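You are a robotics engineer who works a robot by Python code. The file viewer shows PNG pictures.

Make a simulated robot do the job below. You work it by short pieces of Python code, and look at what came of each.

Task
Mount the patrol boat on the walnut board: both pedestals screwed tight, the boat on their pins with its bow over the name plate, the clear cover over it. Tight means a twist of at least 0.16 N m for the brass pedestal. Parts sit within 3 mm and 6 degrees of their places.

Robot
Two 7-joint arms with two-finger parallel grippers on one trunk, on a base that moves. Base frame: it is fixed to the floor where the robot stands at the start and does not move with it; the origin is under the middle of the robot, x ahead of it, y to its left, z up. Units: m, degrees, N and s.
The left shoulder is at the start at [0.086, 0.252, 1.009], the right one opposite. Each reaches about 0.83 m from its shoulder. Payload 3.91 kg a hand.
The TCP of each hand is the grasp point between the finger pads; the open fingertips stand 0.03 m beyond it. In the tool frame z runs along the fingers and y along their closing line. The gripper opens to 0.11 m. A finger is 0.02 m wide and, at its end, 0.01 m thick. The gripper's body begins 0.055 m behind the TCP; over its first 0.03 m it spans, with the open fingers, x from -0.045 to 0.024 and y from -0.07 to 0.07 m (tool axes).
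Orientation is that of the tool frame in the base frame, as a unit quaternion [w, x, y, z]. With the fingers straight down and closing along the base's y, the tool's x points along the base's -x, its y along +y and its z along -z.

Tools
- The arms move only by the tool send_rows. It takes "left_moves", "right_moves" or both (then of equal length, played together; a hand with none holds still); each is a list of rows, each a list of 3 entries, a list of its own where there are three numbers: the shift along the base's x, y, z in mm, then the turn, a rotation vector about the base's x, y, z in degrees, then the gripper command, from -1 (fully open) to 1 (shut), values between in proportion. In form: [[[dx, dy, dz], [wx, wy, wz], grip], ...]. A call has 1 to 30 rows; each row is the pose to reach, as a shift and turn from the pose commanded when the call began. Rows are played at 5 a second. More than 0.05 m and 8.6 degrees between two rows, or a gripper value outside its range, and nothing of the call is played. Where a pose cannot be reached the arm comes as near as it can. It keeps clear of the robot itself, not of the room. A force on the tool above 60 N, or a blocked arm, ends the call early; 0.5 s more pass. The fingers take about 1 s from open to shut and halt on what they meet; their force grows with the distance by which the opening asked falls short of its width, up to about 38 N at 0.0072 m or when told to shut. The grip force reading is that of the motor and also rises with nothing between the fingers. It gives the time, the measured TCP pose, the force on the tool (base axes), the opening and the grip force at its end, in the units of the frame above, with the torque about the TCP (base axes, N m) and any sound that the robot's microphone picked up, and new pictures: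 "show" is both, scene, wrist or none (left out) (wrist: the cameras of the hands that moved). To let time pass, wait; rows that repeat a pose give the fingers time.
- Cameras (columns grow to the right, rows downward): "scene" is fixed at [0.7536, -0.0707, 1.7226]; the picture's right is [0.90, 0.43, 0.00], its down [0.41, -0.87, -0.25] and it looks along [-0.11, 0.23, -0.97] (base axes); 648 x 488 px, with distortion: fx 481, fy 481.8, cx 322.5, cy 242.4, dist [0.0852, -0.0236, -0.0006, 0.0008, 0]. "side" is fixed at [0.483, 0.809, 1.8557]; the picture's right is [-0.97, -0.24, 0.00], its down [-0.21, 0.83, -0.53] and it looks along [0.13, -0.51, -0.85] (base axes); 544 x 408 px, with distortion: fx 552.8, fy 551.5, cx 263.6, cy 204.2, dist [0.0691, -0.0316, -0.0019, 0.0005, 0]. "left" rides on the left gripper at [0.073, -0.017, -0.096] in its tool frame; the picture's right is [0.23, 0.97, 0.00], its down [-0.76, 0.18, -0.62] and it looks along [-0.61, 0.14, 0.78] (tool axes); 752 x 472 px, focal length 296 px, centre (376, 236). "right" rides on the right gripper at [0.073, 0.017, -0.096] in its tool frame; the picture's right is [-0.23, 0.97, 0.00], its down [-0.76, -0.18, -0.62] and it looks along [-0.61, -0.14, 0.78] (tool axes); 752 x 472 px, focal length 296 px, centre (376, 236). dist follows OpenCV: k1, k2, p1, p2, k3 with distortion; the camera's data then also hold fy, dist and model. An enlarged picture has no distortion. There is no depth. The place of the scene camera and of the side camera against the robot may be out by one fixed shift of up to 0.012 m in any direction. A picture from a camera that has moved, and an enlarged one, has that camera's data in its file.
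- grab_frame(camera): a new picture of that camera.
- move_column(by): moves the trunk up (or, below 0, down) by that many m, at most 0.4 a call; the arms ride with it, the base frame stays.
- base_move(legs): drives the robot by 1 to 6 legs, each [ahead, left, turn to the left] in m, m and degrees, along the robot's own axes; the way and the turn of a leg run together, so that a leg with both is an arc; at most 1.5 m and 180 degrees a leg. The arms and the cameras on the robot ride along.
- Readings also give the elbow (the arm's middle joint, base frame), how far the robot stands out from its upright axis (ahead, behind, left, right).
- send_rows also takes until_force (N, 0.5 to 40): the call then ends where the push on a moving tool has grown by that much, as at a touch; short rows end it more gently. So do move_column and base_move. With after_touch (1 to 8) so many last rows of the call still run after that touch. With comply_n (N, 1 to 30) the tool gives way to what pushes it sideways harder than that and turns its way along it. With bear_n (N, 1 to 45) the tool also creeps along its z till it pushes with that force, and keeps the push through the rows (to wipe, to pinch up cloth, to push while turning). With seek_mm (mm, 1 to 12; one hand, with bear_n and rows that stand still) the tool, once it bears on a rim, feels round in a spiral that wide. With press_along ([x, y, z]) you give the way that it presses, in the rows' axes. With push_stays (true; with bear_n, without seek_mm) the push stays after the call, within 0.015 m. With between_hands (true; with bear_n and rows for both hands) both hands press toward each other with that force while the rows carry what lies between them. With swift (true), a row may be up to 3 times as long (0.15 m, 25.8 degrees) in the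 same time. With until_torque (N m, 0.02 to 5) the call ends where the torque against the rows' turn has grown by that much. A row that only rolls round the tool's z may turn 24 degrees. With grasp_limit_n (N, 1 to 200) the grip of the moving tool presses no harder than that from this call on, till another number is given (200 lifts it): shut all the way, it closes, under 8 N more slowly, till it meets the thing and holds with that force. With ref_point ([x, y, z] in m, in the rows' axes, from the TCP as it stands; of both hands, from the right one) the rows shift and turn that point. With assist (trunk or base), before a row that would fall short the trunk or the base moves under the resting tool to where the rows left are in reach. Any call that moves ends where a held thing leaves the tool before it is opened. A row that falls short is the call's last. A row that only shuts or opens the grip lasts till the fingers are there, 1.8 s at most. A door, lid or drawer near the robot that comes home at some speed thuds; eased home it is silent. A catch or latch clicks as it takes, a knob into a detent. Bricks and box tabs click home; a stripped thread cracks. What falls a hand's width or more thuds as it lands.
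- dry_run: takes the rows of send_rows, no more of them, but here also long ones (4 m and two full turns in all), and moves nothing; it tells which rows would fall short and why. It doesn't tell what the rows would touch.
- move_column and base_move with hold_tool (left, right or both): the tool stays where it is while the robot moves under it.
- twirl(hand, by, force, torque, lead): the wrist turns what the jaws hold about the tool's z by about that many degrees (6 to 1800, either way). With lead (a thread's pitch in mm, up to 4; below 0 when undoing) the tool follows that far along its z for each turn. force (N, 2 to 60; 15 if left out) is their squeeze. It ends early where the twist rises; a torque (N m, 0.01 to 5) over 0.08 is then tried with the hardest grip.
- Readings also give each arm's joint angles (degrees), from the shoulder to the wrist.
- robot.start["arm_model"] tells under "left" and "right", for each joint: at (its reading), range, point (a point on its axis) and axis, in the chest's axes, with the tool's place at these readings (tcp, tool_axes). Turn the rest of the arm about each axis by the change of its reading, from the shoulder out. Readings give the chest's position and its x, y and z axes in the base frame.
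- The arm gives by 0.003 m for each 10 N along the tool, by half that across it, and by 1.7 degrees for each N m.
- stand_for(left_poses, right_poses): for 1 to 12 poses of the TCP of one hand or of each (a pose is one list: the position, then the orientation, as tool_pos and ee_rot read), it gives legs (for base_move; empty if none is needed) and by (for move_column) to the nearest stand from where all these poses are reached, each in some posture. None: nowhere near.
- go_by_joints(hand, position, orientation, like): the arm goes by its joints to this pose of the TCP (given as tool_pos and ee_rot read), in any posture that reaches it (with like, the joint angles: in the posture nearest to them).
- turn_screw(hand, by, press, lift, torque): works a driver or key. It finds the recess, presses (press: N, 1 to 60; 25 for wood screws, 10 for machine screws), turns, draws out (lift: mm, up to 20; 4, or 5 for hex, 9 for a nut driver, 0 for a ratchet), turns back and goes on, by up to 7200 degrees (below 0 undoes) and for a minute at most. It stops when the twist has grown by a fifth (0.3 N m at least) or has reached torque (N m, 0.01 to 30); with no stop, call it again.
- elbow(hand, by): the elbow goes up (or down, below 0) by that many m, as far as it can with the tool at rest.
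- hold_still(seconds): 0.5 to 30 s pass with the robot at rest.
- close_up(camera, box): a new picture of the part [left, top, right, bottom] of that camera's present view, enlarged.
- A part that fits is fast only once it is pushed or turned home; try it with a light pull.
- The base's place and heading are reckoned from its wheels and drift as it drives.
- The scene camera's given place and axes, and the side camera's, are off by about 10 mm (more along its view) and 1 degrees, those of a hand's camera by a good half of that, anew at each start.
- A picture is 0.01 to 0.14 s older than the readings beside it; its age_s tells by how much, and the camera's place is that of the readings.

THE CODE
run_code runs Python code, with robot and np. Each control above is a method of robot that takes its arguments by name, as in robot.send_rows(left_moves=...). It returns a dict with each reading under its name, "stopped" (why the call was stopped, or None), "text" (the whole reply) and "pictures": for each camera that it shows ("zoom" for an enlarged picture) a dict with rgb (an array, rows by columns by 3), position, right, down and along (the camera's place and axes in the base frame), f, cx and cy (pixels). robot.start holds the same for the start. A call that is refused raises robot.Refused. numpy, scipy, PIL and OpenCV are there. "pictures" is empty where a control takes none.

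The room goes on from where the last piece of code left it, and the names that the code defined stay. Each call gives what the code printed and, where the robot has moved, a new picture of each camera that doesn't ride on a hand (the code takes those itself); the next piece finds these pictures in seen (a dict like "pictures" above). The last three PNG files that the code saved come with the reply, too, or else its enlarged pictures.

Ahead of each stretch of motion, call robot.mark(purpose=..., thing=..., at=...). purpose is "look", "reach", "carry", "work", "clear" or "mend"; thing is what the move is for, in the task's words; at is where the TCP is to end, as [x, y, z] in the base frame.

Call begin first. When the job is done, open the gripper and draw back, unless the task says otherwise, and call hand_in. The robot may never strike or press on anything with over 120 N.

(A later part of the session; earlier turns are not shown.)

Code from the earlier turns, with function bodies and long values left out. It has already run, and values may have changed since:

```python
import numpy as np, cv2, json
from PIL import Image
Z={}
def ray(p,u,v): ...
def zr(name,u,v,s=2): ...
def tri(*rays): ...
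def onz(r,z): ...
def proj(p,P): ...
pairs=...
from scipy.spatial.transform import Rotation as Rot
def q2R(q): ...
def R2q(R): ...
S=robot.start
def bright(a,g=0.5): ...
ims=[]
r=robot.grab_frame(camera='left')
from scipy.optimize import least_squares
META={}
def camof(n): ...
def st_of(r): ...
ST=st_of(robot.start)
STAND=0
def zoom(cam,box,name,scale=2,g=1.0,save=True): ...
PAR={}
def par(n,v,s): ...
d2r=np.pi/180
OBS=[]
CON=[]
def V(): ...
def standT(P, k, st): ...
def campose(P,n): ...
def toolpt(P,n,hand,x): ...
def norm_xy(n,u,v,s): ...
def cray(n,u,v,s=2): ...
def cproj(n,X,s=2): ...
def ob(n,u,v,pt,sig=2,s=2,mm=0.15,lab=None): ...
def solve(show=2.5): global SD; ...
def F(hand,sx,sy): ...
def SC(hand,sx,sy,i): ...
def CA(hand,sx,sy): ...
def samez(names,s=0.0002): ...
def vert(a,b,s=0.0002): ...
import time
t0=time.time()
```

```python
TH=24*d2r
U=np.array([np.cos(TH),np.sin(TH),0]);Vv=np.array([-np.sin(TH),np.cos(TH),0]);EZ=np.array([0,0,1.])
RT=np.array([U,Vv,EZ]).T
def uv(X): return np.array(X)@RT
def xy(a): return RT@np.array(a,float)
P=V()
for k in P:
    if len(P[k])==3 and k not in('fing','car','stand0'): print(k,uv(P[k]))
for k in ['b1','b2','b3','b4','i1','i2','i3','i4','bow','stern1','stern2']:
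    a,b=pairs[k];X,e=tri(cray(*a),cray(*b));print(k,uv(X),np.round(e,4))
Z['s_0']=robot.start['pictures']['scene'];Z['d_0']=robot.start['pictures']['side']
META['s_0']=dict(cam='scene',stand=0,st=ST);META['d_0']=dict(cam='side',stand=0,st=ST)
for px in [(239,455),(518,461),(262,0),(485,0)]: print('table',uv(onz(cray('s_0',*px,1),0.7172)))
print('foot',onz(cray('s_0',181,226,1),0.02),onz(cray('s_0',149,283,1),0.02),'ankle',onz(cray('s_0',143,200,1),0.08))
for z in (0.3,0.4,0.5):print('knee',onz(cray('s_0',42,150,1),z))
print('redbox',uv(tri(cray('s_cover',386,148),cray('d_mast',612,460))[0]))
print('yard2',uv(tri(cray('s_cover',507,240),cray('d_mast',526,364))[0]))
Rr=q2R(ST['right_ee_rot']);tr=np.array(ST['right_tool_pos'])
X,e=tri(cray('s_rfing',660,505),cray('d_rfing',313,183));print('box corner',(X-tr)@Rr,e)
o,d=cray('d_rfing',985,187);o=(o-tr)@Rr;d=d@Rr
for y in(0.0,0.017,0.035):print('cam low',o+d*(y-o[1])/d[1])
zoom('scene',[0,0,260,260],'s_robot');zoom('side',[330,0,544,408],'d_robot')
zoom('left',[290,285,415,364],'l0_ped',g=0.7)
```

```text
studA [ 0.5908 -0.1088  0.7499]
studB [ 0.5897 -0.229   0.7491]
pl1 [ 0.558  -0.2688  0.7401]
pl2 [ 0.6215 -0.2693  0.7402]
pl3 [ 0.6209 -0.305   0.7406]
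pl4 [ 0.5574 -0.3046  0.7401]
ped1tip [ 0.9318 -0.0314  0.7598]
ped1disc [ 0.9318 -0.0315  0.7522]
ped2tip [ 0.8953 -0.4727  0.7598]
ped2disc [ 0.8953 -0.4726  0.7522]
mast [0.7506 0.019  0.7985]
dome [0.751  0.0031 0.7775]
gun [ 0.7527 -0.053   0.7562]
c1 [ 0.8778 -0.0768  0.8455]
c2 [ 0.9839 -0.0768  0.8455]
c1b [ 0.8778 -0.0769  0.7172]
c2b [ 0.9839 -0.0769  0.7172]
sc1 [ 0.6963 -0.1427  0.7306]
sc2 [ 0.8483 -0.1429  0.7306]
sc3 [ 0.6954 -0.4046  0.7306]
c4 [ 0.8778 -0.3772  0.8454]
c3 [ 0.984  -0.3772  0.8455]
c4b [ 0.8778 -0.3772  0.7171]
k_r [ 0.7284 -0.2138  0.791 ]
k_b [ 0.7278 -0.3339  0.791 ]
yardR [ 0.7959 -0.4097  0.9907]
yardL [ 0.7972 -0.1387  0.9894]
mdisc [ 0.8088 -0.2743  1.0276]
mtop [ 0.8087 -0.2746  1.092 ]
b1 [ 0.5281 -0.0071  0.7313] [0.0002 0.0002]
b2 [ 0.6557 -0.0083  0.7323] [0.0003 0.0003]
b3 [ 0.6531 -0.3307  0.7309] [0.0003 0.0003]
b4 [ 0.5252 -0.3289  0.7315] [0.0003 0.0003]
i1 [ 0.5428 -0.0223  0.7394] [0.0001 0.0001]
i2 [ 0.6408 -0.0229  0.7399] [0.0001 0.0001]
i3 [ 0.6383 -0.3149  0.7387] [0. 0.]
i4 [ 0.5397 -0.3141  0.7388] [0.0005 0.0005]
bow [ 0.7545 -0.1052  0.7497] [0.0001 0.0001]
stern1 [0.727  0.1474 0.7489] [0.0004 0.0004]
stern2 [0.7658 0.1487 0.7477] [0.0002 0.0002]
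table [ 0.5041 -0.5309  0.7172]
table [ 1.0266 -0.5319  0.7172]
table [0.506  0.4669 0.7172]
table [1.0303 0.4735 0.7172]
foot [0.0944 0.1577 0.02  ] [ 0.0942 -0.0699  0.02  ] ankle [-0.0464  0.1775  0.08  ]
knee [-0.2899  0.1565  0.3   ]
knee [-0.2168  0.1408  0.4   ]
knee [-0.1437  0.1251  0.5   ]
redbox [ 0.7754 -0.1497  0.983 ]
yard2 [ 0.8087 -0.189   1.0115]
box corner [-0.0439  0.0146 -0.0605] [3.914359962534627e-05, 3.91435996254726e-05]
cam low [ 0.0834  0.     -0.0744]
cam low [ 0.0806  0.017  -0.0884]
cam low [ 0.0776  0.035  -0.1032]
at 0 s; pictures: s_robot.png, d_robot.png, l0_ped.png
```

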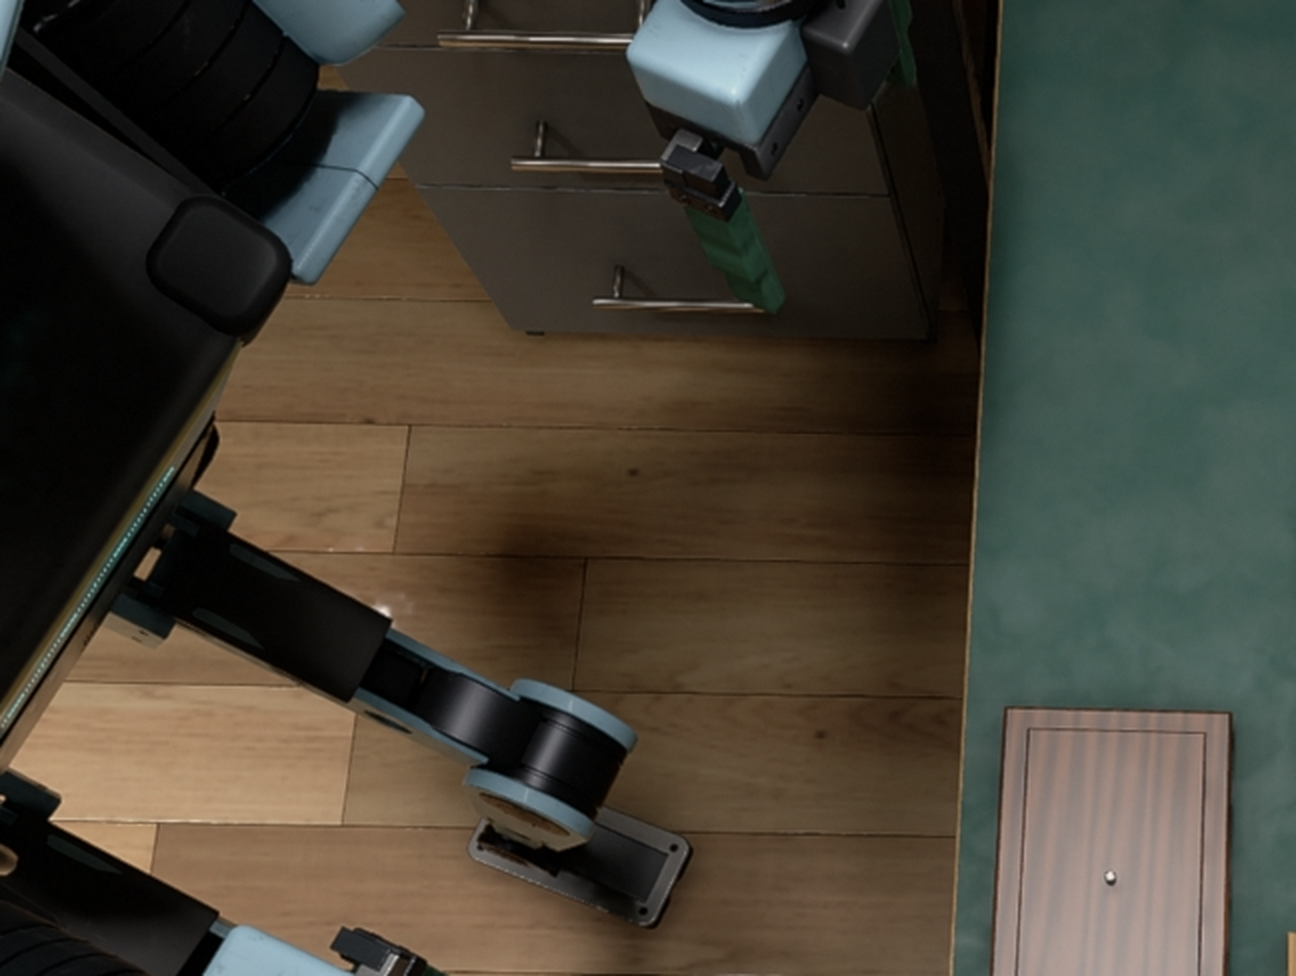

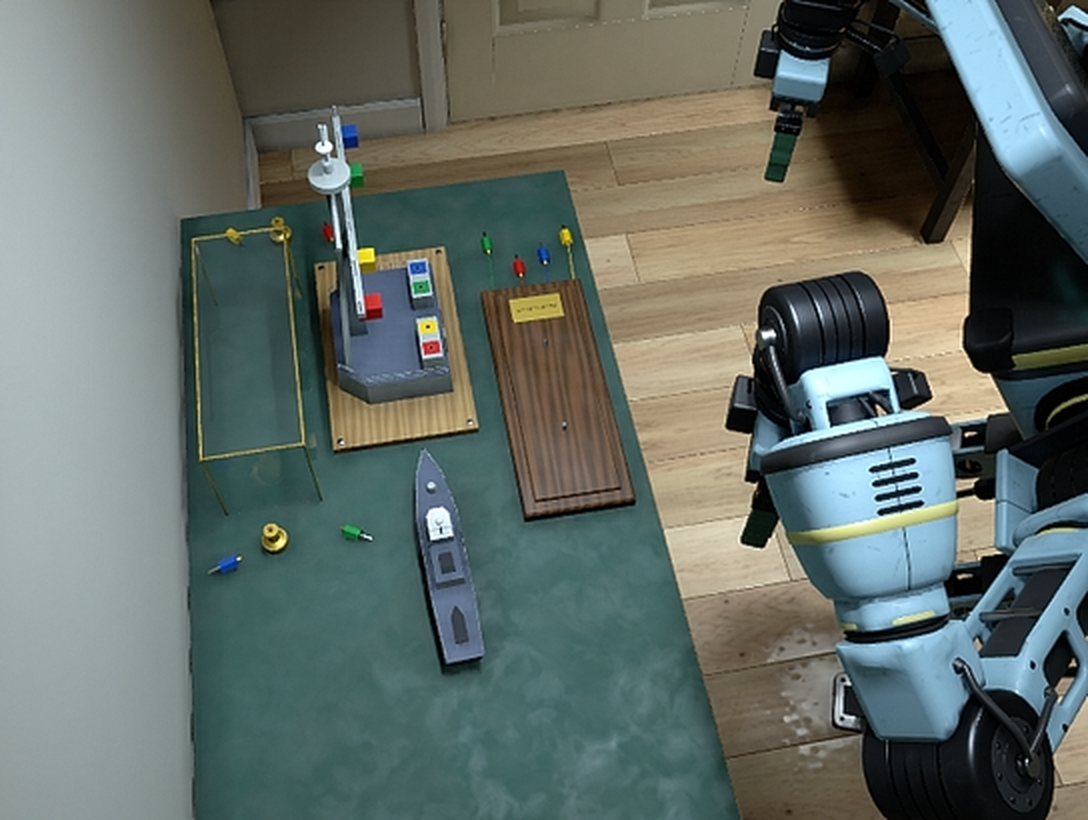

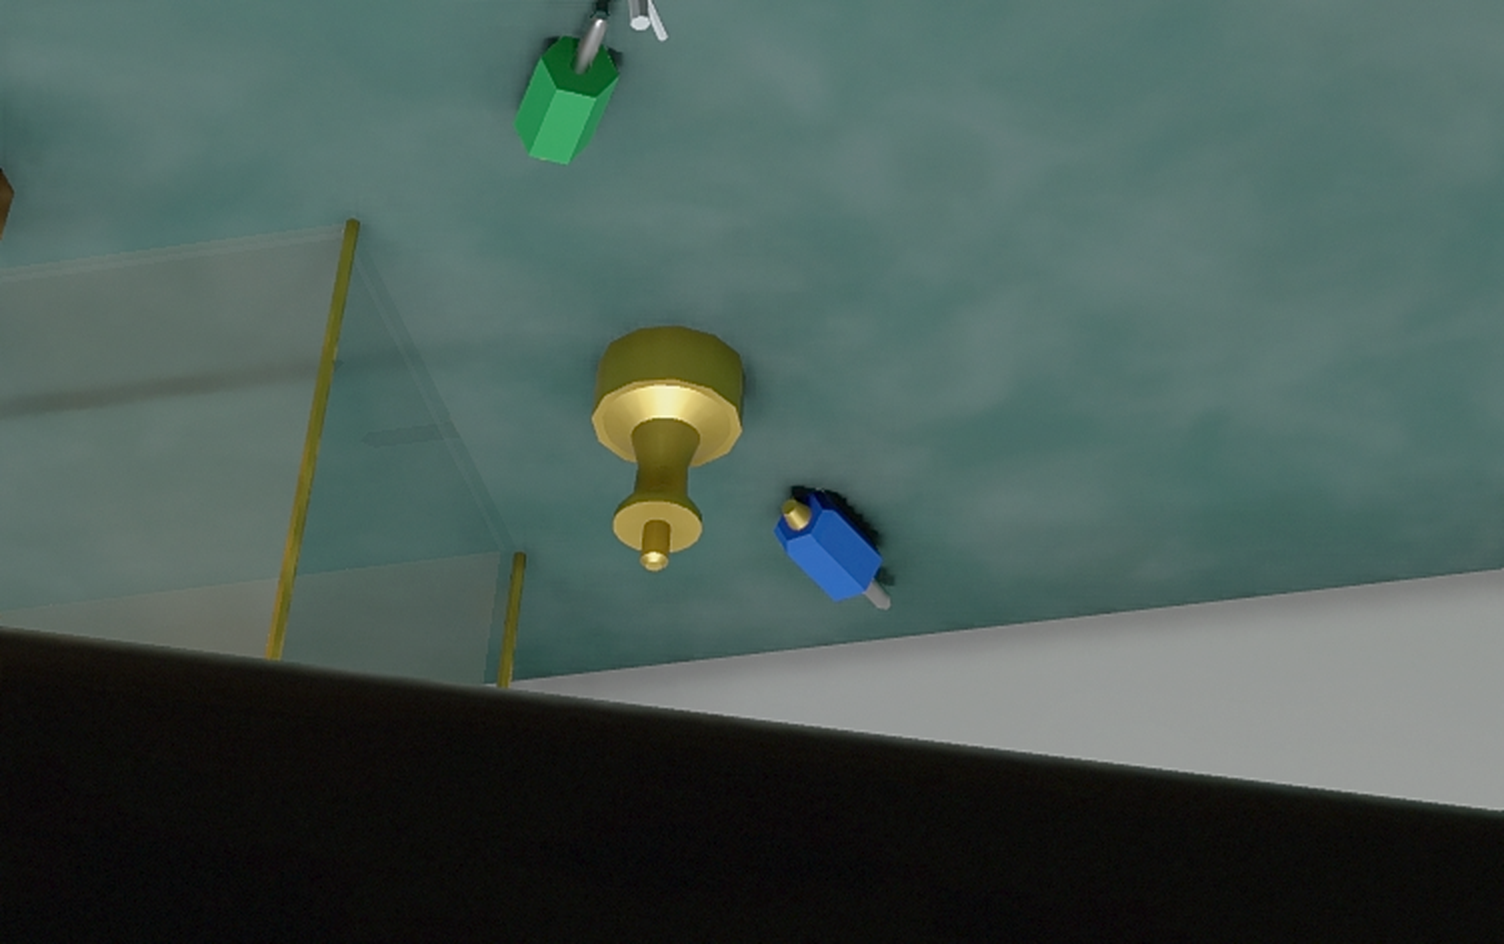

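```python
def Rz(a): a*=d2r; return np.array([[np.cos(a),-np.sin(a),0],[np.sin(a),np.cos(a),0],[0,0,1]])
def Rdown(psi,tilt=0):
    a=psi*d2r; R=np.array([[np.cos(a),np.sin(a),0],[np.sin(a),-np.cos(a),0],[0,0,-1]]).T
    return Rot.from_rotvec([-tilt*d2r,0,0]).as_matrix()@R   # tilt>0: hand's top leans to +v
def dry(hand,poses,stand=None,st=None):
    st=st or ST
    p0=np.array(st[hand+'_tool_pos']);R0=q2R(st[hand+'_ee_rot']);rows=[]
    for p,R in poses:
        if stand is not None:
            A=Rz(-stand[2]);p=A@(np.array(p)-[stand[0],stand[1],0]);R=A@R
        else: p=xy(p);R=RT@R
        rows.append([list((p-p0)*1000),list(Rot.from_matrix(R@R0.T).as_rotvec()/d2r),0])
    return robot.dry_run(**{hand+'_moves':rows})
print('wall',[uv(onz(cray('s_0',440,470,1),z)) for z in (0.1,0.15)], uv(tri(cray('s_0',439,480,1),cray('d_0',122,60,1))[0]))
sd=(0.31,-0.24,0)
r=dry('right',[((0.72,-0.53,0.88),Rdown(180)),((0.8953,-0.4727,0.75),Rdown(180)),((0.72,-0.53,0.83),Rdown(180)),((0.59,-0.229,0.78),Rdown(210)),((0.59,-0.229,0.78),Rdown(120))],sd)
print({k:v for k,v in r.items() if k!='pictures'})
r=dry('left',[((0.93,-0.027,0.75),Rdown(90)),((0.59,-0.109,0.78),Rdown(150)),((0.75,0.02,0.755),Rdown(90)),((0.59,-0.169,0.81),Rdown(90)),((0.931,-0.227,0.84),Rdown(90,20)),((0.931,0.05,0.92),Rdown(90,20)),((0.7,0.05,1.0),Rdown(90,20)),((0.59,-0.169,1.0),Rdown(90,20)),((0.59,-0.169,0.856),Rdown(90,20))],sd)
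print(r['text'])
def PQ(p,R): return list(xy(p))+R2q(RT@R)
r=robot.stand_for(left_poses=[PQ((0.93,-0.027,0.75),Rdown(90)),PQ((0.59,-0.109,0.78),Rdown(150)),PQ((0.931,-0.227,0.84),Rdown(90,20)),PQ((0.59,-0.169,1.0),Rdown(90,20))],right_poses=[PQ((0.8953,-0.4727,0.75),Rdown(180)),PQ((0.59,-0.229,0.78),Rdown(180))])
print(r['text'])
```

```text
wall [array([ 1.0258, -0.671 ,  0.1   ]), array([ 1.0141, -0.6613,  0.15  ])] [ 0.8816 -0.5442  0.8533]
{'stopped': None, 'text': 'every row is in reach', 'every row is in reach': ''}
left hand would fall short: row 2, 3, 8, 9 (row 2: joint 4 at its end (1 is at the shoulder); short by 0.035 m and 6.0 degrees; the last pose is in reach with the trunk moved by 0.15 m; with assist the robot looks for a place from which the rows are in reach)
legs: [[0.375, -0.15, 0.0], [0.0, 0.0, 30.0]]
by: 0.0
at 0 s; pictures: scene, side
```

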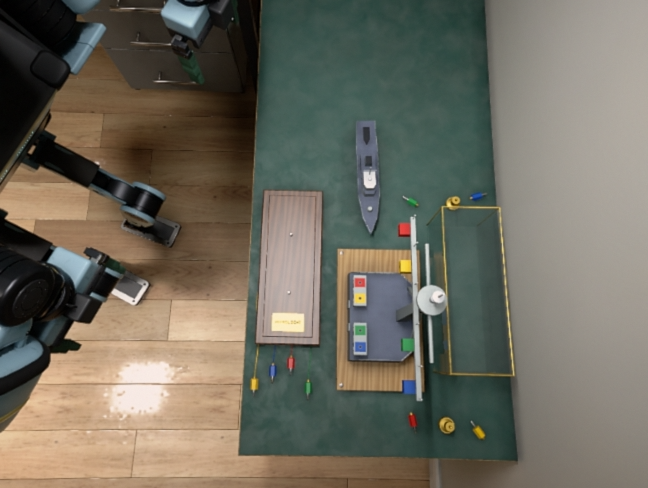

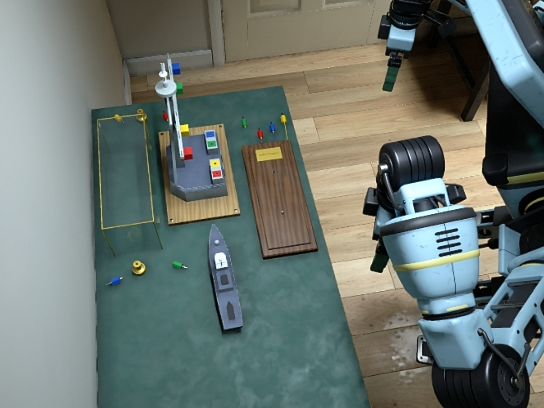

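```python
AM=robot.start['arm_model']
def fk(hand,q):
    m=AM[hand];R=np.eye(3);t=np.zeros(3);pts=[];axs=[]
    for i in range(7):
        p=np.array(m['point'][i]);a=np.array(m['axis'][i]);a=a/np.linalg.norm(a)
        pts.append(R@p+t);axs.append(R@a)
        Ri=cv2.Rodrigues(a*(q[i]-m['at'][i])*d2r)[0]
        t=R@(p-Ri@p)+t;R=R@Ri
    return R@np.array(m['tcp'])+t,R@np.array(m['tool_axes']).T,np.array(pts),np.array(axs)
CH0=np.array(ST['chest axes']).T;CP0=np.array(ST['chest position'])
for h in('left','right'):
    p,R,pts,axs=fk(h,ST[h+'_joint angles']);print(CH0@p+CP0,ST[h+'_tool_pos']);print(pts@CH0.T+CP0)
for j4 in(2,10,20,40,60,90,120,135,144):
    q=list(AM['left']['at']);q[3]=j4;_,_,pts,_=fk('left',q);print(j4,np.linalg.norm(pts[5]-pts[1]))
```

```text
[0.382  0.3114 1.0409] [0.3833, 0.3113, 1.0411]
[[0.0855 0.1823 1.0091]
 [0.0855 0.2523 1.0091]
 [0.1241 0.3427 1.0271]
 [0.2346 0.5411 1.087 ]
 [0.2955 0.4793 1.1422]
 [0.382  0.3112 1.2309]
 [0.3819 0.3112 1.1759]]
[ 0.413  -0.1263  1.0155] [0.4123, -0.1273, 1.0145]
[[ 0.0855 -0.1817  1.0091]
 [ 0.0855 -0.2517  1.0091]
 [ 0.1704 -0.3028  1.0214]
 [ 0.3801 -0.3992  1.0655]
 [ 0.4096 -0.3152  1.1168]
 [ 0.4132 -0.1261  1.2055]
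 [ 0.4131 -0.1261  1.1505]]
2 0.6410172898023282
10 0.6428661596490254
20 0.6407802338583914
40 0.6220547577533361
60 0.5844627066089583
90 0.4953646109205631
120 0.3726693806146857
135 0.3013208277409224
144 0.25603114180471476
at 0 s; pictures: none, as the robot has not moved
```

```python
def segd(P,a,b):
    a=np.array(a);b=np.array(b);t=np.clip((P-a)@(b-a)/((b-a)@(b-a)),0,1);return np.linalg.norm(P-a-t[:,None]*(b-a),axis=1)
def boxd(P,lo,hi): return np.linalg.norm(np.maximum(np.maximum(np.array(lo)-P,P-np.array(hi)),0),axis=1)
OBST={'yard':lambda P:segd(P,(.7965,-.139,.982),(.7965,-.41,.982))-.010,
'boxes':lambda P:boxd(P,(.773,-.40,.96),(.795,-.148,.985)),
'yard2':lambda P:segd(P,(.809,-.189,1.01),(.809,-.36,1.01))-.004,
'mast':lambda P:np.minimum(segd(P,(.809,-.274,.75),(.809,-.274,1.02))-.026,segd(P,(.809,-.274,.75),(.809,-.274,1.09))-.01),
'bridge':lambda P:boxd(P,(.705,-.36,.7),(.84,-.19,.795)),
'wall':lambda P:1.028-P[:,0],
'cover':lambda P:boxd(P,(.877,-.378,.7),(.985,-.076,.846)),
'boat':lambda P:np.minimum(boxd(P,(.725,-.105,.7),(.778,.15,.75)),boxd(P,(.735,-.02,.7),(.766,.06,.80))),
'table':lambda P:boxd(P,(.504,-.532,.68),(1.03,.8,.718))}
def armsph(S,E,W):
    pts=[];rs=[]
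    d=(E-W)/np.linalg.norm(E-W)
    for s,r in((0,.056),(.05,.045),(.09,.066),(.13,.064),(.17,.055),(.22,.045),(.26,.05),(.31,.06)): pts.append(W+d*s);rs.append(r)
    for s in(.3,.6): pts.append(E+(S-E)*s);rs.append(.055)
    return np.array(pts),np.array(rs)
def clear(P,r,skip=()):
    o={k:float((f(P)-r).min()) for k,f in OBST.items() if k not in skip};k=min(o,key=o.get);return round(o[k],3),k
def geo(hand,stand,p,R,phi,sh=(0.086,1.009)):
    sg=1 if hand=='left' else -1
    S=np.array([stand[0],stand[1],0])+Rz(stand[2])@[sh[0],sg*.252,sh[1]];W=np.array(p)-.19*R[:,2]
    D=np.linalg.norm(W-S);n=(W-S)/D
    if D>.642: return D,None
    a=(D*D+.334**2-.309**2)/(2*D);h=np.sqrt(.334**2-a*a)
    o=np.cross(EZ,n);o/=np.linalg.norm(o);up=np.cross(n,o)
    E=S+a*n+h*(sg*o*np.cos(phi*d2r)+up*np.sin(phi*d2r))
    return D,clear(*armsph(S,E,W))
KP={'ped2':('right',(0.8953,-0.4727,0.75),Rdown(180)),'ped2up':('right',(0.8953,-0.4727,0.80),Rdown(180)),'studB':('right',(0.59,-0.229,0.775),Rdown(180)),
'ped1':('left',(0.932,-0.027,0.75),Rdown(90)),'studA':('left',(0.59,-0.109,0.775),Rdown(90)),'boatpl':('left',(0.59,-0.169,0.81),Rdown(90)),
'cov20':('left',(0.931,-0.227,0.84),Rdown(90,20)),'cov0':('left',(0.931,-0.227,0.84),Rdown(90,0)),'covpl':('left',(0.59,-0.169,0.856),Rdown(90,20))}
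for sd in[(0.26,-0.24,0),(0.28,-0.20,0),(0.30,-0.15,0),(0.30,-0.10,-20),(0.33,0.0,-25)]:
    print(sd)
    for k,(h,p,R) in KP.items():
        print('  ',k,round(geo(h,sd,p,R,0)[0],3),[geo(h,sd,p,R,ph)[1] for ph in(-40,-15,10,35,60)])
```

```text
(0.26, -0.24, 0)
   ped2 0.554 [(0.045, 'yard'), (0.046, 'yard'), (0.042, 'yard'), (0.032, 'yard'), (0.018, 'yard')]
   ped2up 0.55 [(0.031, 'yard'), (0.039, 'yard'), (0.041, 'yard'), (0.039, 'yard'), (0.031, 'yard')]
   studB 0.361 [(0.037, 'table'), (0.088, 'boxes'), (0.08, 'boxes'), (0.1, 'boxes'), (0.122, 'boxes')]
   ped1 0.591 [(0.04, 'wall'), (0.04, 'wall'), (0.04, 'wall'), (0.04, 'wall'), (0.04, 'wall')]
   studA 0.276 [(0.02, 'table'), (0.13, 'table'), (0.131, 'boxes'), (0.131, 'boxes'), (0.131, 'boxes')]
   boatpl 0.304 [(0.044, 'table'), (0.109, 'boat'), (0.113, 'boxes'), (0.124, 'boxes'), (0.128, 'boxes')]
   cov20 0.61 [(-0.023, 'yard'), (-0.011, 'yard'), (-0.001, 'yard'), (0.005, 'yard'), (0.008, 'yard')]
   cov0 0.632 [(-0.041, 'yard'), (-0.032, 'yard2'), (-0.028, 'yard2'), (-0.025, 'yard2'), (-0.024, 'yard2')]
   covpl 0.271 [(0.06, 'table'), (0.139, 'boxes'), (0.139, 'boxes'), (0.139, 'boxes'), (0.139, 'boxes')]
(0.28, -0.2, 0)
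   ped2 0.534 [(0.045, 'yard'), (0.045, 'yard'), (0.04, 'yard'), (0.03, 'yard'), (0.016, 'yard')]
   ped2up 0.53 [(0.03, 'yard'), (0.037, 'yard'), (0.04, 'yard'), (0.038, 'yard'), (0.031, 'yard')]
   studB 0.319 [(0.028, 'table'), (0.082, 'boxes'), (0.072, 'boxes'), (0.094, 'boxes'), (0.117, 'boxes')]
   ped1 0.576 [(0.04, 'wall'), (0.04, 'wall'), (0.04, 'wall'), (0.04, 'wall'), (0.04, 'wall')]
   studA 0.279 [(0.021, 'table'), (0.118, 'boat'), (0.131, 'boxes'), (0.131, 'boxes'), (0.131, 'boxes')]
   boatpl 0.315 [(0.037, 'boat'), (0.092, 'boat'), (0.103, 'boxes'), (0.116, 'boxes'), (0.128, 'boxes')]
   cov20 0.604 [(-0.011, 'yard'), (0.001, 'yard'), (0.01, 'yard'), (0.014, 'yard'), (0.014, 'yard')]
   cov0 0.63 [(-0.043, 'yard'), (-0.028, 'yard'), (-0.018, 'yard2'), (-0.016, 'yard2'), (-0.017, 'yard2')]
   covpl 0.274 [(0.061, 'table'), (0.139, 'boxes'), (0.139, 'boxes'), (0.139, 'boxes'), (0.139, 'boxes')]
(0.3, -0.15, 0)
   ped2 0.519 [(0.042, 'yard'), (0.041, 'yard'), (0.036, 'yard'), (0.026, 'yard'), (0.012, 'yard')]
   ped2up 0.515 [(0.025, 'yard'), (0.033, 'yard'), (0.036, 'yard'), (0.034, 'yard'), (0.028, 'yard')]
   studB 0.271 [(0.02, 'table'), (0.08, 'boxes'), (0.066, 'boxes'), (0.09, 'boxes'), (0.113, 'boxes')]
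   ped1 0.565 [(0.04, 'wall'), (0.04, 'wall'), (0.04, 'wall'), (0.04, 'wall'), (0.04, 'wall')]
   studA 0.297 [(0.024, 'table'), (0.099, 'boat'), (0.123, 'boxes'), (0.124, 'boxes'), (0.131, 'boxes')]
   boatpl 0.339 [(0.016, 'boat'), (0.084, 'boat'), (0.094, 'boxes'), (0.109, 'boxes'), (0.128, 'boxes')]
   cov20 0.606 [(-0.0, 'yard'), (0.011, 'yard'), (0.017, 'yard'), (0.019, 'yard'), (0.018, 'yard')]
   cov0 0.637 [(-0.034, 'yard'), (-0.024, 'yard'), (-0.016, 'yard'), (-0.015, 'yard2'), (-0.017, 'yard2')]
   covpl 0.291 [(0.036, 'boat'), (0.128, 'boat'), (0.139, 'boxes'), (0.139, 'boxes'), (0.139, 'boxes')]
(0.3, -0.1, -20)
   ped2 0.614 [(0.009, 'yard'), (0.009, 'yard'), (0.005, 'yard'), (-0.002, 'yard'), (-0.012, 'yard')]
   ped2up 0.61 [(-0.005, 'yard'), (0.001, 'yard'), (0.003, 'yard'), (0.002, 'yard'), (-0.003, 'yard')]
   studB 0.329 [(0.03, 'table'), (0.124, 'boxes'), (0.119, 'boxes'), (0.123, 'boxes'), (0.127, 'boxes')]
   ped1 0.489 [(0.04, 'boat'), (0.04, 'wall'), (0.04, 'wall'), (0.04, 'wall'), (0.04, 'wall')]
   studA 0.253 [(-0.015, 'boat'), (0.066, 'boat'), (0.093, 'boxes'), (0.096, 'boxes'), (0.113, 'boxes')]
   boatpl 0.303 [(-0.038, 'boat'), (0.06, 'boxes'), (0.064, 'boxes'), (0.088, 'boxes'), (0.118, 'boxes')]
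   cov20 0.537 [(0.027, 'yard'), (0.038, 'yard'), (0.041, 'wall'), (0.041, 'wall'), (0.041, 'wall')]
   cov0 0.572 [(-0.002, 'yard'), (0.012, 'yard'), (0.024, 'yard'), (0.025, 'yard2'), (0.022, 'yard2')]
   covpl 0.246 [(-0.023, 'boat'), (0.099, 'boxes'), (0.111, 'boxes'), (0.133, 'boxes'), (0.139, 'boxes')]
(0.33, 0.0, -25)
   ped2 0.633 [(-0.013, 'yard'), (-0.014, 'yard'), (-0.018, 'yard'), (-0.024, 'yard'), (-0.033, 'yard')]
   ped2up 0.63 [(-0.027, 'yard'), (-0.024, 'yard'), (-0.022, 'yard'), (-0.022, 'yard'), (-0.024, 'yard')]
   studB 0.294 [(0.029, 'table'), (0.127, 'boxes'), (0.127, 'boxes'), (0.127, 'boxes'), (0.127, 'boxes')]
   ped1 0.477 [(0.04, 'wall'), (0.04, 'wall'), (0.04, 'wall'), (0.04, 'wall'), (0.04, 'wall')]
   studA 0.313 [(-0.025, 'boat'), (0.068, 'boat'), (0.078, 'yard'), (0.089, 'boxes'), (0.111, 'boxes')]
   boatpl 0.369 [(-0.025, 'boat'), (0.051, 'boxes'), (0.055, 'boxes'), (0.083, 'boxes'), (0.112, 'boxes')]
   cov20 0.547 [(0.039, 'yard'), (0.041, 'wall'), (0.041, 'wall'), (0.041, 'wall'), (0.041, 'wall')]
   cov0 0.591 [(0.011, 'yard'), (0.024, 'yard'), (0.033, 'yard2'), (0.032, 'yard2'), (0.027, 'yard2')]
   covpl 0.307 [(-0.017, 'boat'), (0.083, 'yard'), (0.098, 'boxes'), (0.121, 'boxes'), (0.139, 'boxes')]
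at 0 s; pictures: none, as the robot has not moved
```

```python
print('corner',uv(onz(cray('right0',592,573),0)),'doorwall',uv(onz(cray('d_robot',600,104),0)),uv(onz(cray('d_robot',430,130),0)))
print('chair leg',uv(onz(cray('d_robot',935,242),0)),'cabinet',uv(onz(cray('s_robot',515,331),0.0)),uv(onz(cray('s_robot',930,340),0.0)))
print('table leg',uv(onz(cray('right0',745,250),0)),uv(onz(cray('left0',430,200),0)))
# pedestal base polygon
for nm,c,pts in(('s_ped2','ped2disc',[(405,295),(467,296),(522,330),(555,387),(475,543),(414,542),(358,508),(325,451),(322,386),(351,328)]),('d_ped1','ped1disc',[(594,310),(621,350),(621,397),(594,440),(549,465),(495,470),(451,449),(426,410),(428,364)])):
    c0=V()[c]
    best=min((np.linalg.norm(np.linalg.lstsq(np.c_[2*Q,np.ones(len(Q))],(Q**2).sum(1),rcond=None)[0][:2]),z) for z in np.arange(.72,.74,.0002) for Q in [np.array([onz(cray(nm,*p),z)-c0 for p in pts])[:,:2]])
    Q=uv(np.array([onz(cray(nm,*p),best[1])-c0 for p in pts]))
    print(nm,best,np.hypot(Q[:,0],Q[:,1]),np.round(np.arctan2(Q[:,1],Q[:,0])/d2r%30,1))
print('plugs',uv(onz(cray('s_0',412,421,1),.723)),uv(onz(cray('s_ped2',828,348),.723)),uv(onz(cray('s_ped1',808,380),.723)),uv(onz(cray('s_boat',1010,698),.723)))
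```

```text
corner [ 1.0071 -1.3703  0.    ] doorwall [ 0.2105 -1.4024  0.    ] [ 0.6174 -1.3859  0.    ]
chair leg [-0.4142 -0.8619  0.    ] cabinet [-0.0823  0.657   0.    ] [0.344  0.6548 0.    ]
table leg [ 0.5537 -0.4787  0.    ] [ 0.5551 -0.4716  0.    ]
s_ped2 (np.float64(0.00017329329664417934), np.float64(0.7295999999999989)) [0.0141 0.0142 0.0143 0.0142 0.0139 0.0139 0.0139 0.014  0.014  0.014 ] [13.8 14.2 14.6 15.4 14.6 15.  14.5 14.8 15.2 14.6]
d_ped1 (np.float64(0.00012830132322483456), np.float64(0.7301999999999988)) [0.0142 0.0142 0.0143 0.0143 0.014  0.014  0.0139 0.0141 0.0142] [11.8 10.   9.8 10.  11.   9.7  9.2  8.5  8.8]
plugs [ 0.8314 -0.4671  0.723 ] [ 0.9432 -0.4648  0.723 ] [ 0.9703 -0.0169  0.723 ] [ 0.8596 -0.0336  0.723 ]
at 0 s; pictures: none, as the robot has not moved
```

```python
def upd(r,show=True):
    global ST,LAST
    LAST=r; ST={**{k:v for k,v in ST.items() if not k.startswith('_')},**st_of(r)}
    if show: print(r['text'])
    return r
robot.mark(purpose='reach',thing='brass pedestal',at=[float(a) for a in xy((0.667,-0.367,1.0145))])
r=upd(robot.base_move(legs=[[0.3017,-0.1859,24.0]]))
STAND=1; par('stand1',np.zeros(3),[.02,.02,2*d2r])
print(uv([*ST['robot x, y, heading'][:2],0]))
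zoom('left',None,'l1');zoom('right',None,'r1')
```

```text
time: 2.4
left_tool_pos: [0.5596, 0.3244, 1.0409]
left_ee_rot: [0.0, -0.213, 0.977, -0.001]
left_ft_force: [-0.3, -0.1, -0.3]
left_torque: [0.01, -0.03, 0.02]
left_opening: 0.11
left_gripper_force: 0.0
left_joint angles: [150.4, 64.9, -76.1, 119.5, 119.7, -115.2, 62.7]
left_elbow: [0.3296, 0.4702, 1.0892]
right_tool_pos: [0.7705, -0.0597, 1.0172]
right_ee_rot: [-0.001, -0.213, 0.977, 0.0]
right_ft_force: [-0.2, 0.2, -0.1]
right_torque: [-0.01, 0.01, -0.01]
right_opening: 0.1101
right_gripper_force: 0.1
right_joint angles: [133.5, 30.8, -62.9, 113.4, -69.4, 115.2, -91.0]
right_elbow: [0.8545, -0.3207, 1.0627]
trunk travel left (down, up): [-0.268, 0.246]
robot x, y, heading: [0.3437, -0.1158, 24.6]
stands out: [0.471, 0.32, 0.613, 0.472]
chest position: [0.4042, -0.0881, 1.0195]
chest axes: [[0.743, 0.3396, -0.5767], [-0.416, 0.9094, -0.0006], [0.5242, 0.2403, 0.817]]
[ 0.2669 -0.2456  0.    ]
at 2 s; pictures: scene, side, l1.png, r1.png
```

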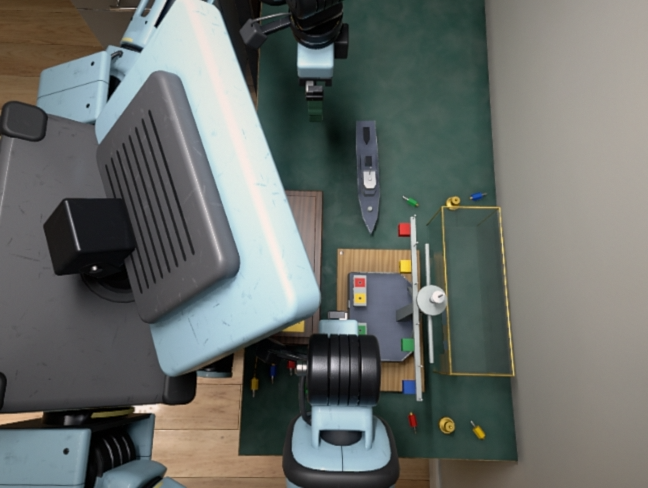

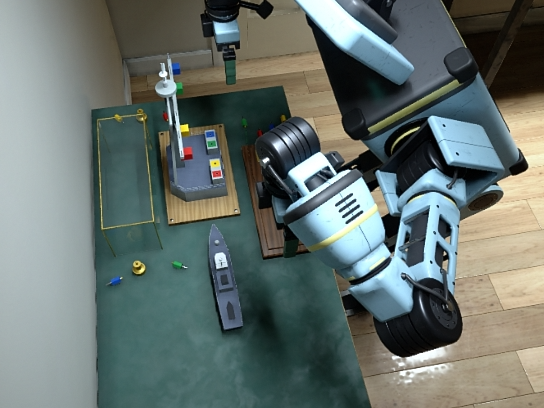

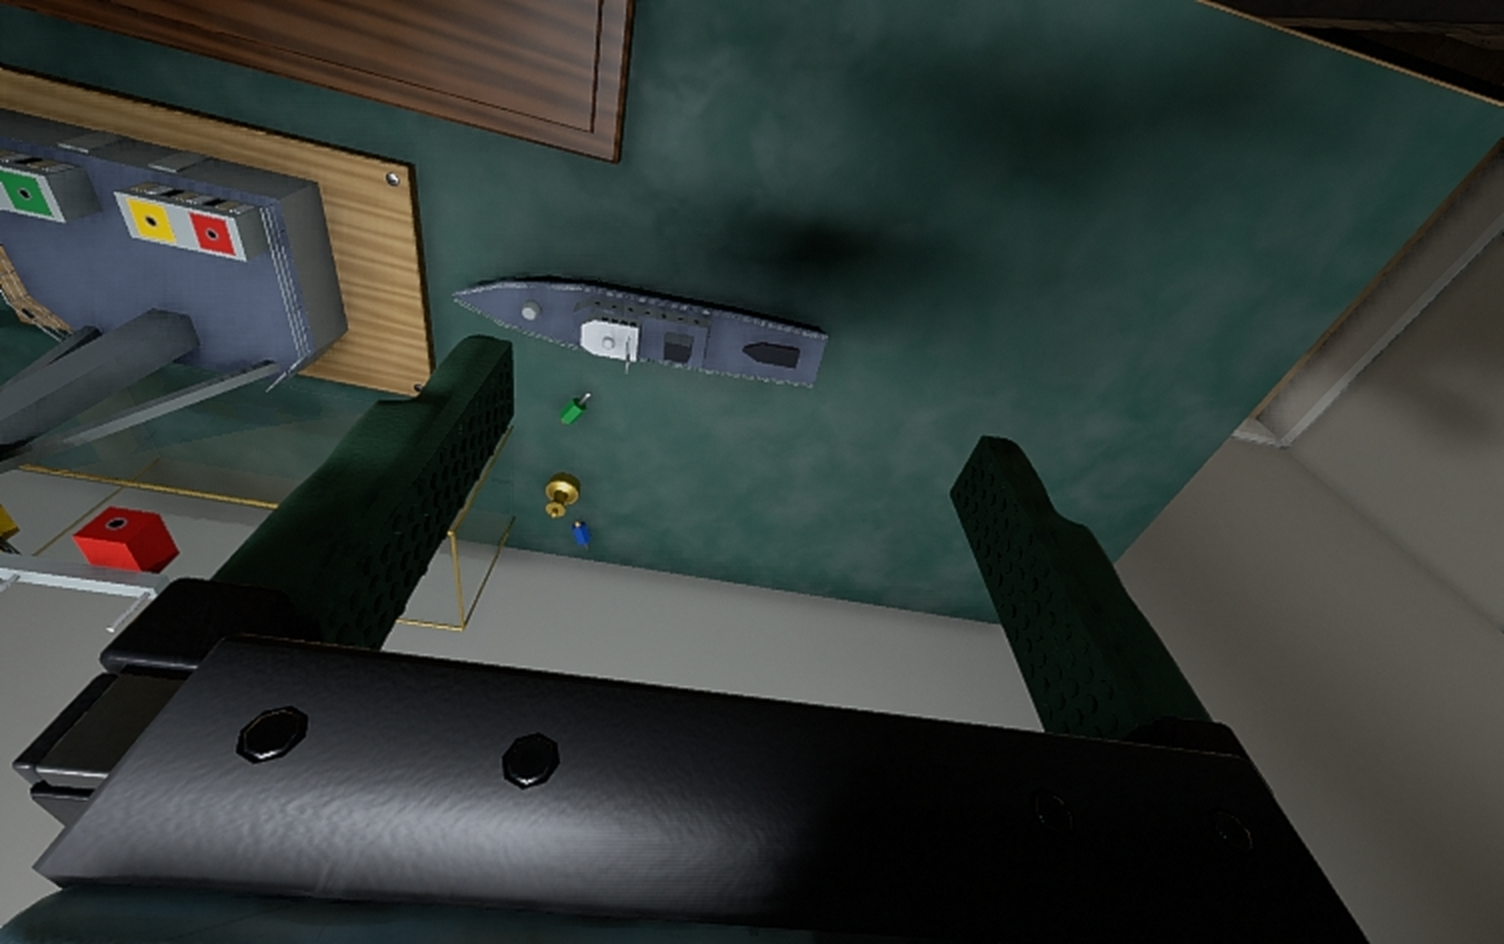

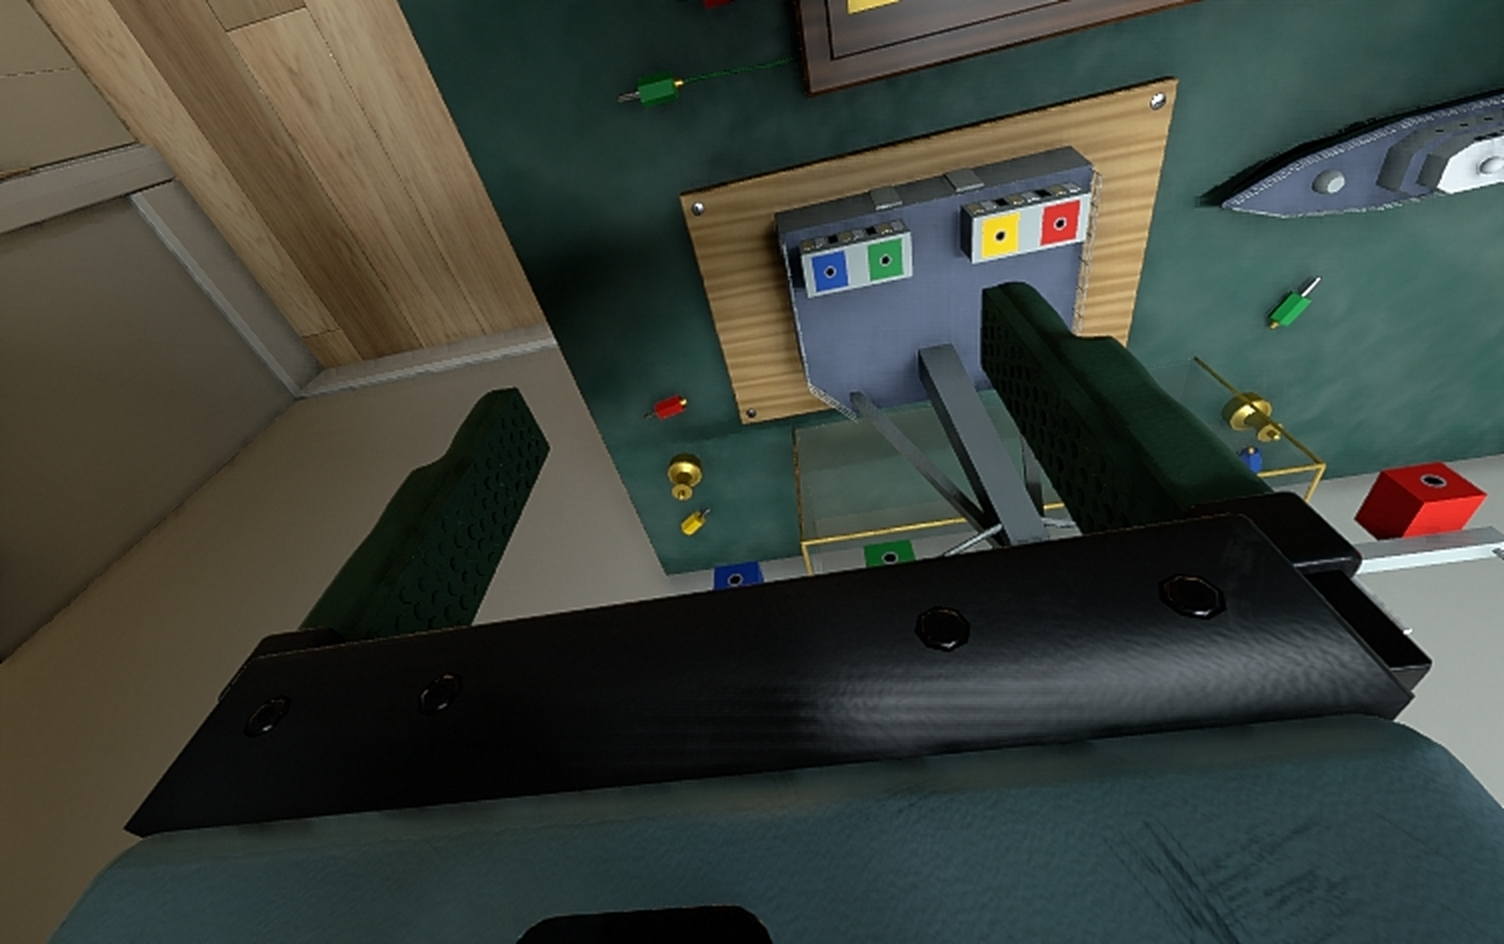

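```python
from PIL import ImageDraw
SH={};cnt=[0]
def sheet(items,fn='sheet',h=75,sc=2,g=0.7,ncol=5):
    # items: (cam, point name or (label,xyz))
    SH.clear();tiles=[];full={}
    for cam,k in items:
        if cam not in full:
            cnt[0]+=1;full[cam]='F%d'%cnt[0];zoom(cam,None,full[cam],save=False)
        X=V()[k] if isinstance(k,str) else k[1]; k=k if isinstance(k,str) else k[0]
        H,W=Z[full[cam]]['rgb'].shape[:2];c=cproj(full[cam],X,1)
        if not(0<c[0]<W and 0<c[1]<H): print('out',cam,k);continue
        w2,h2=W/12,H/12;cx=np.clip(c[0],w2,W-w2);cy=np.clip(c[1],h2,H-h2)
        cnt[0]+=1;n='P%d'%cnt[0];p=zoom(cam,[cx-w2,cy-h2,cx+w2,cy+h2],n,save=False)
        c=np.round(cproj(n,X,1)).astype(int)
        im=Image.fromarray(bright(p['rgb'],g)).crop((c[0]-h,c[1]-h,c[0]+h,c[1]+h)).resize((2*h*sc,2*h*sc),Image.LANCZOS)
        d=ImageDraw.Draw(im);q=(cproj(n,X,1)-(c-h)+.5)*sc-.5
        for a,b in((6,14),(-14,-6)):
            d.line([q[0]+a,q[1],q[0]+b,q[1]],fill=(255,0,255));d.line([q[0],q[1]+a,q[0],q[1]+b],fill=(255,0,255))
        i=len(tiles);d.text((3,3),'%d %s %s'%(i,cam,k),fill=(255,255,255))
        SH[i]=(n,k,c-h,sc,np.array([i%ncol,i//ncol])*2*h*sc);tiles.append(im)
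    L=2*h*sc;out=Image.new('RGB',(L*min(ncol,len(tiles)),L*((len(tiles)-1)//ncol+1)))
    for i,t in enumerate(tiles): out.paste(t,(i%ncol*L,i//ncol*L))
    out.save(fn+'.png')
def shpx(i,u,v):
    n,k,o,sc,off=SH[i];q=(np.array([u,v])-off+.5)/sc-.5+o;return n,q[0],q[1]
def take(d,sig=1.0):
    for i,(u,v) in d.items(): ob(*shpx(i,u,v),SH[i][1],sig=sig,s=1)
n0=len(OBS)
for n,u,v,k in[('l1',392,179,'sc1'),('l1',212,234,'k_r'),('l1',528,312,'gun'),('l1',555,510,'ped1disc'),('r1',1157,101,'sc1'),('r1',698,208,'sc3'),('r1',830,272,'k_b'),('r1',1060,223,'k_r'),('r1',682,491,'ped2disc')]: ob(n,u,v,k)
solve();del OBS[n0:]
print(V()['stand1'],SD['stand1'])
sheet([('left',k) for k in('sc1','k_r','gun','dome','ped1tip','c1','c2')]+[('right',k) for k in('sc1','sc3','k_b','k_r','ped2tip','c4','gun','c1')])
```

```text
rms 0.34698105574814386 cost 21.62233286194795
[-0.0046  0.0009  0.0007] [0.0011 0.0015 0.0034]
at 2 s; pictures: sheet.png
```

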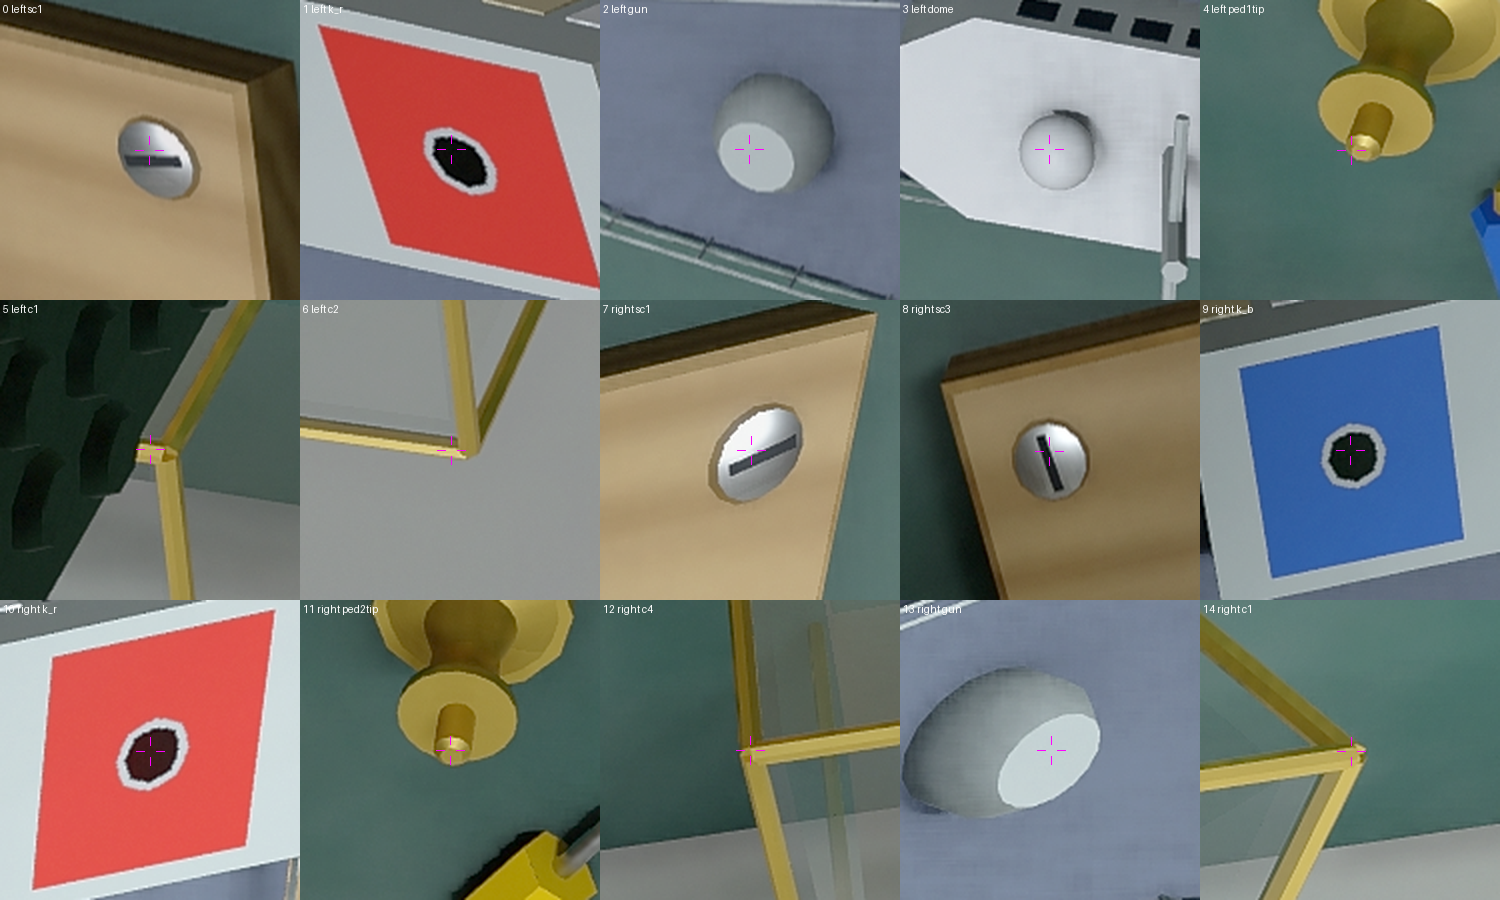

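```python
take({0:(155,160),1:(460,161),2:(756,157),3:(1057,152),4:(1362,148),5:(166,452),6:(471,450),7:(760,455),8:(1050,462),9:(1353,456),10:(152,754),11:(453,754),12:(752,757),13:(1049,761),14:(1354,756)})
solve(2)
for k in('cam_scene','cam_side','cam_left','cam_right','stand1','fing','scr'):print(k,V()[k],SD[k])
for k in('studA','studB','ped1disc','ped2disc','c1','c2','c3','c4','c1b','pl1','pl3'):print(k,uv(V()[k]),SD[k])
zoom('left',[220,100,425,229],'l1_boat',g=0.7);zoom('right',[590,20,752,130],'r1_boat',g=0.5)
```

```text
rms 0.4523164744606753 cost 33.20246571590203
cam_scene [-0.0108 -0.0079  0.0176 -0.0176  0.0127  0.0096] [0.0013 0.0013 0.0011 0.0015 0.0017 0.0011]
cam_side [-0.0001 -0.0004  0.0019  0.006   0.0156  0.0018] [0.0019 0.0019 0.0018 0.0015 0.0017 0.0013]
cam_left [ 0.     -0.0073  0.003   0.0048 -0.0046  0.007 ] [0.0002 0.0005 0.0008 0.0013 0.001  0.0009]
cam_right [ 0.001   0.001   0.0019 -0.0084 -0.0057 -0.004 ] [0.0002 0.0005 0.0008 0.0017 0.0011 0.0009]
stand1 [-0.0059  0.0012 -0.003 ] [0.0007 0.0006 0.0013]
fing [0.0096 0.0006 0.0299] [0.0001 0.0002 0.0007]
scr [ 0.0229  0.0459  0.0251 -0.064 ] [0.0003 0.0003 0.0002 0.0008]
studA [ 0.5905 -0.109   0.7491] [0.0007 0.0006 0.0013]
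studB [ 0.5892 -0.2295  0.7482] [0.0008 0.0006 0.0013]
ped1disc [ 0.9321 -0.0321  0.7505] [0.0009 0.0006 0.0012]
ped2disc [ 0.895  -0.4739  0.7505] [0.0011 0.0006 0.0012]
c1 [ 0.8782 -0.0773  0.8436] [0.0008 0.0005 0.001 ]
c2 [ 0.9844 -0.0773  0.8435] [0.001  0.0006 0.001 ]
c3 [ 0.9841 -0.3785  0.8436] [0.0012 0.0009 0.001 ]
c4 [ 0.8779 -0.3787  0.8436] [0.001  0.0005 0.001 ]
c1b [ 0.8781 -0.0775  0.7152] [0.0008 0.0005 0.0012]
pl1 [ 0.5573 -0.2689  0.7396] [0.0007 0.0004 0.0012]
pl3 [ 0.6203 -0.3052  0.74  ] [0.0008 0.0005 0.0012]
at 2 s; pictures: l1_boat.png, r1_boat.png
```

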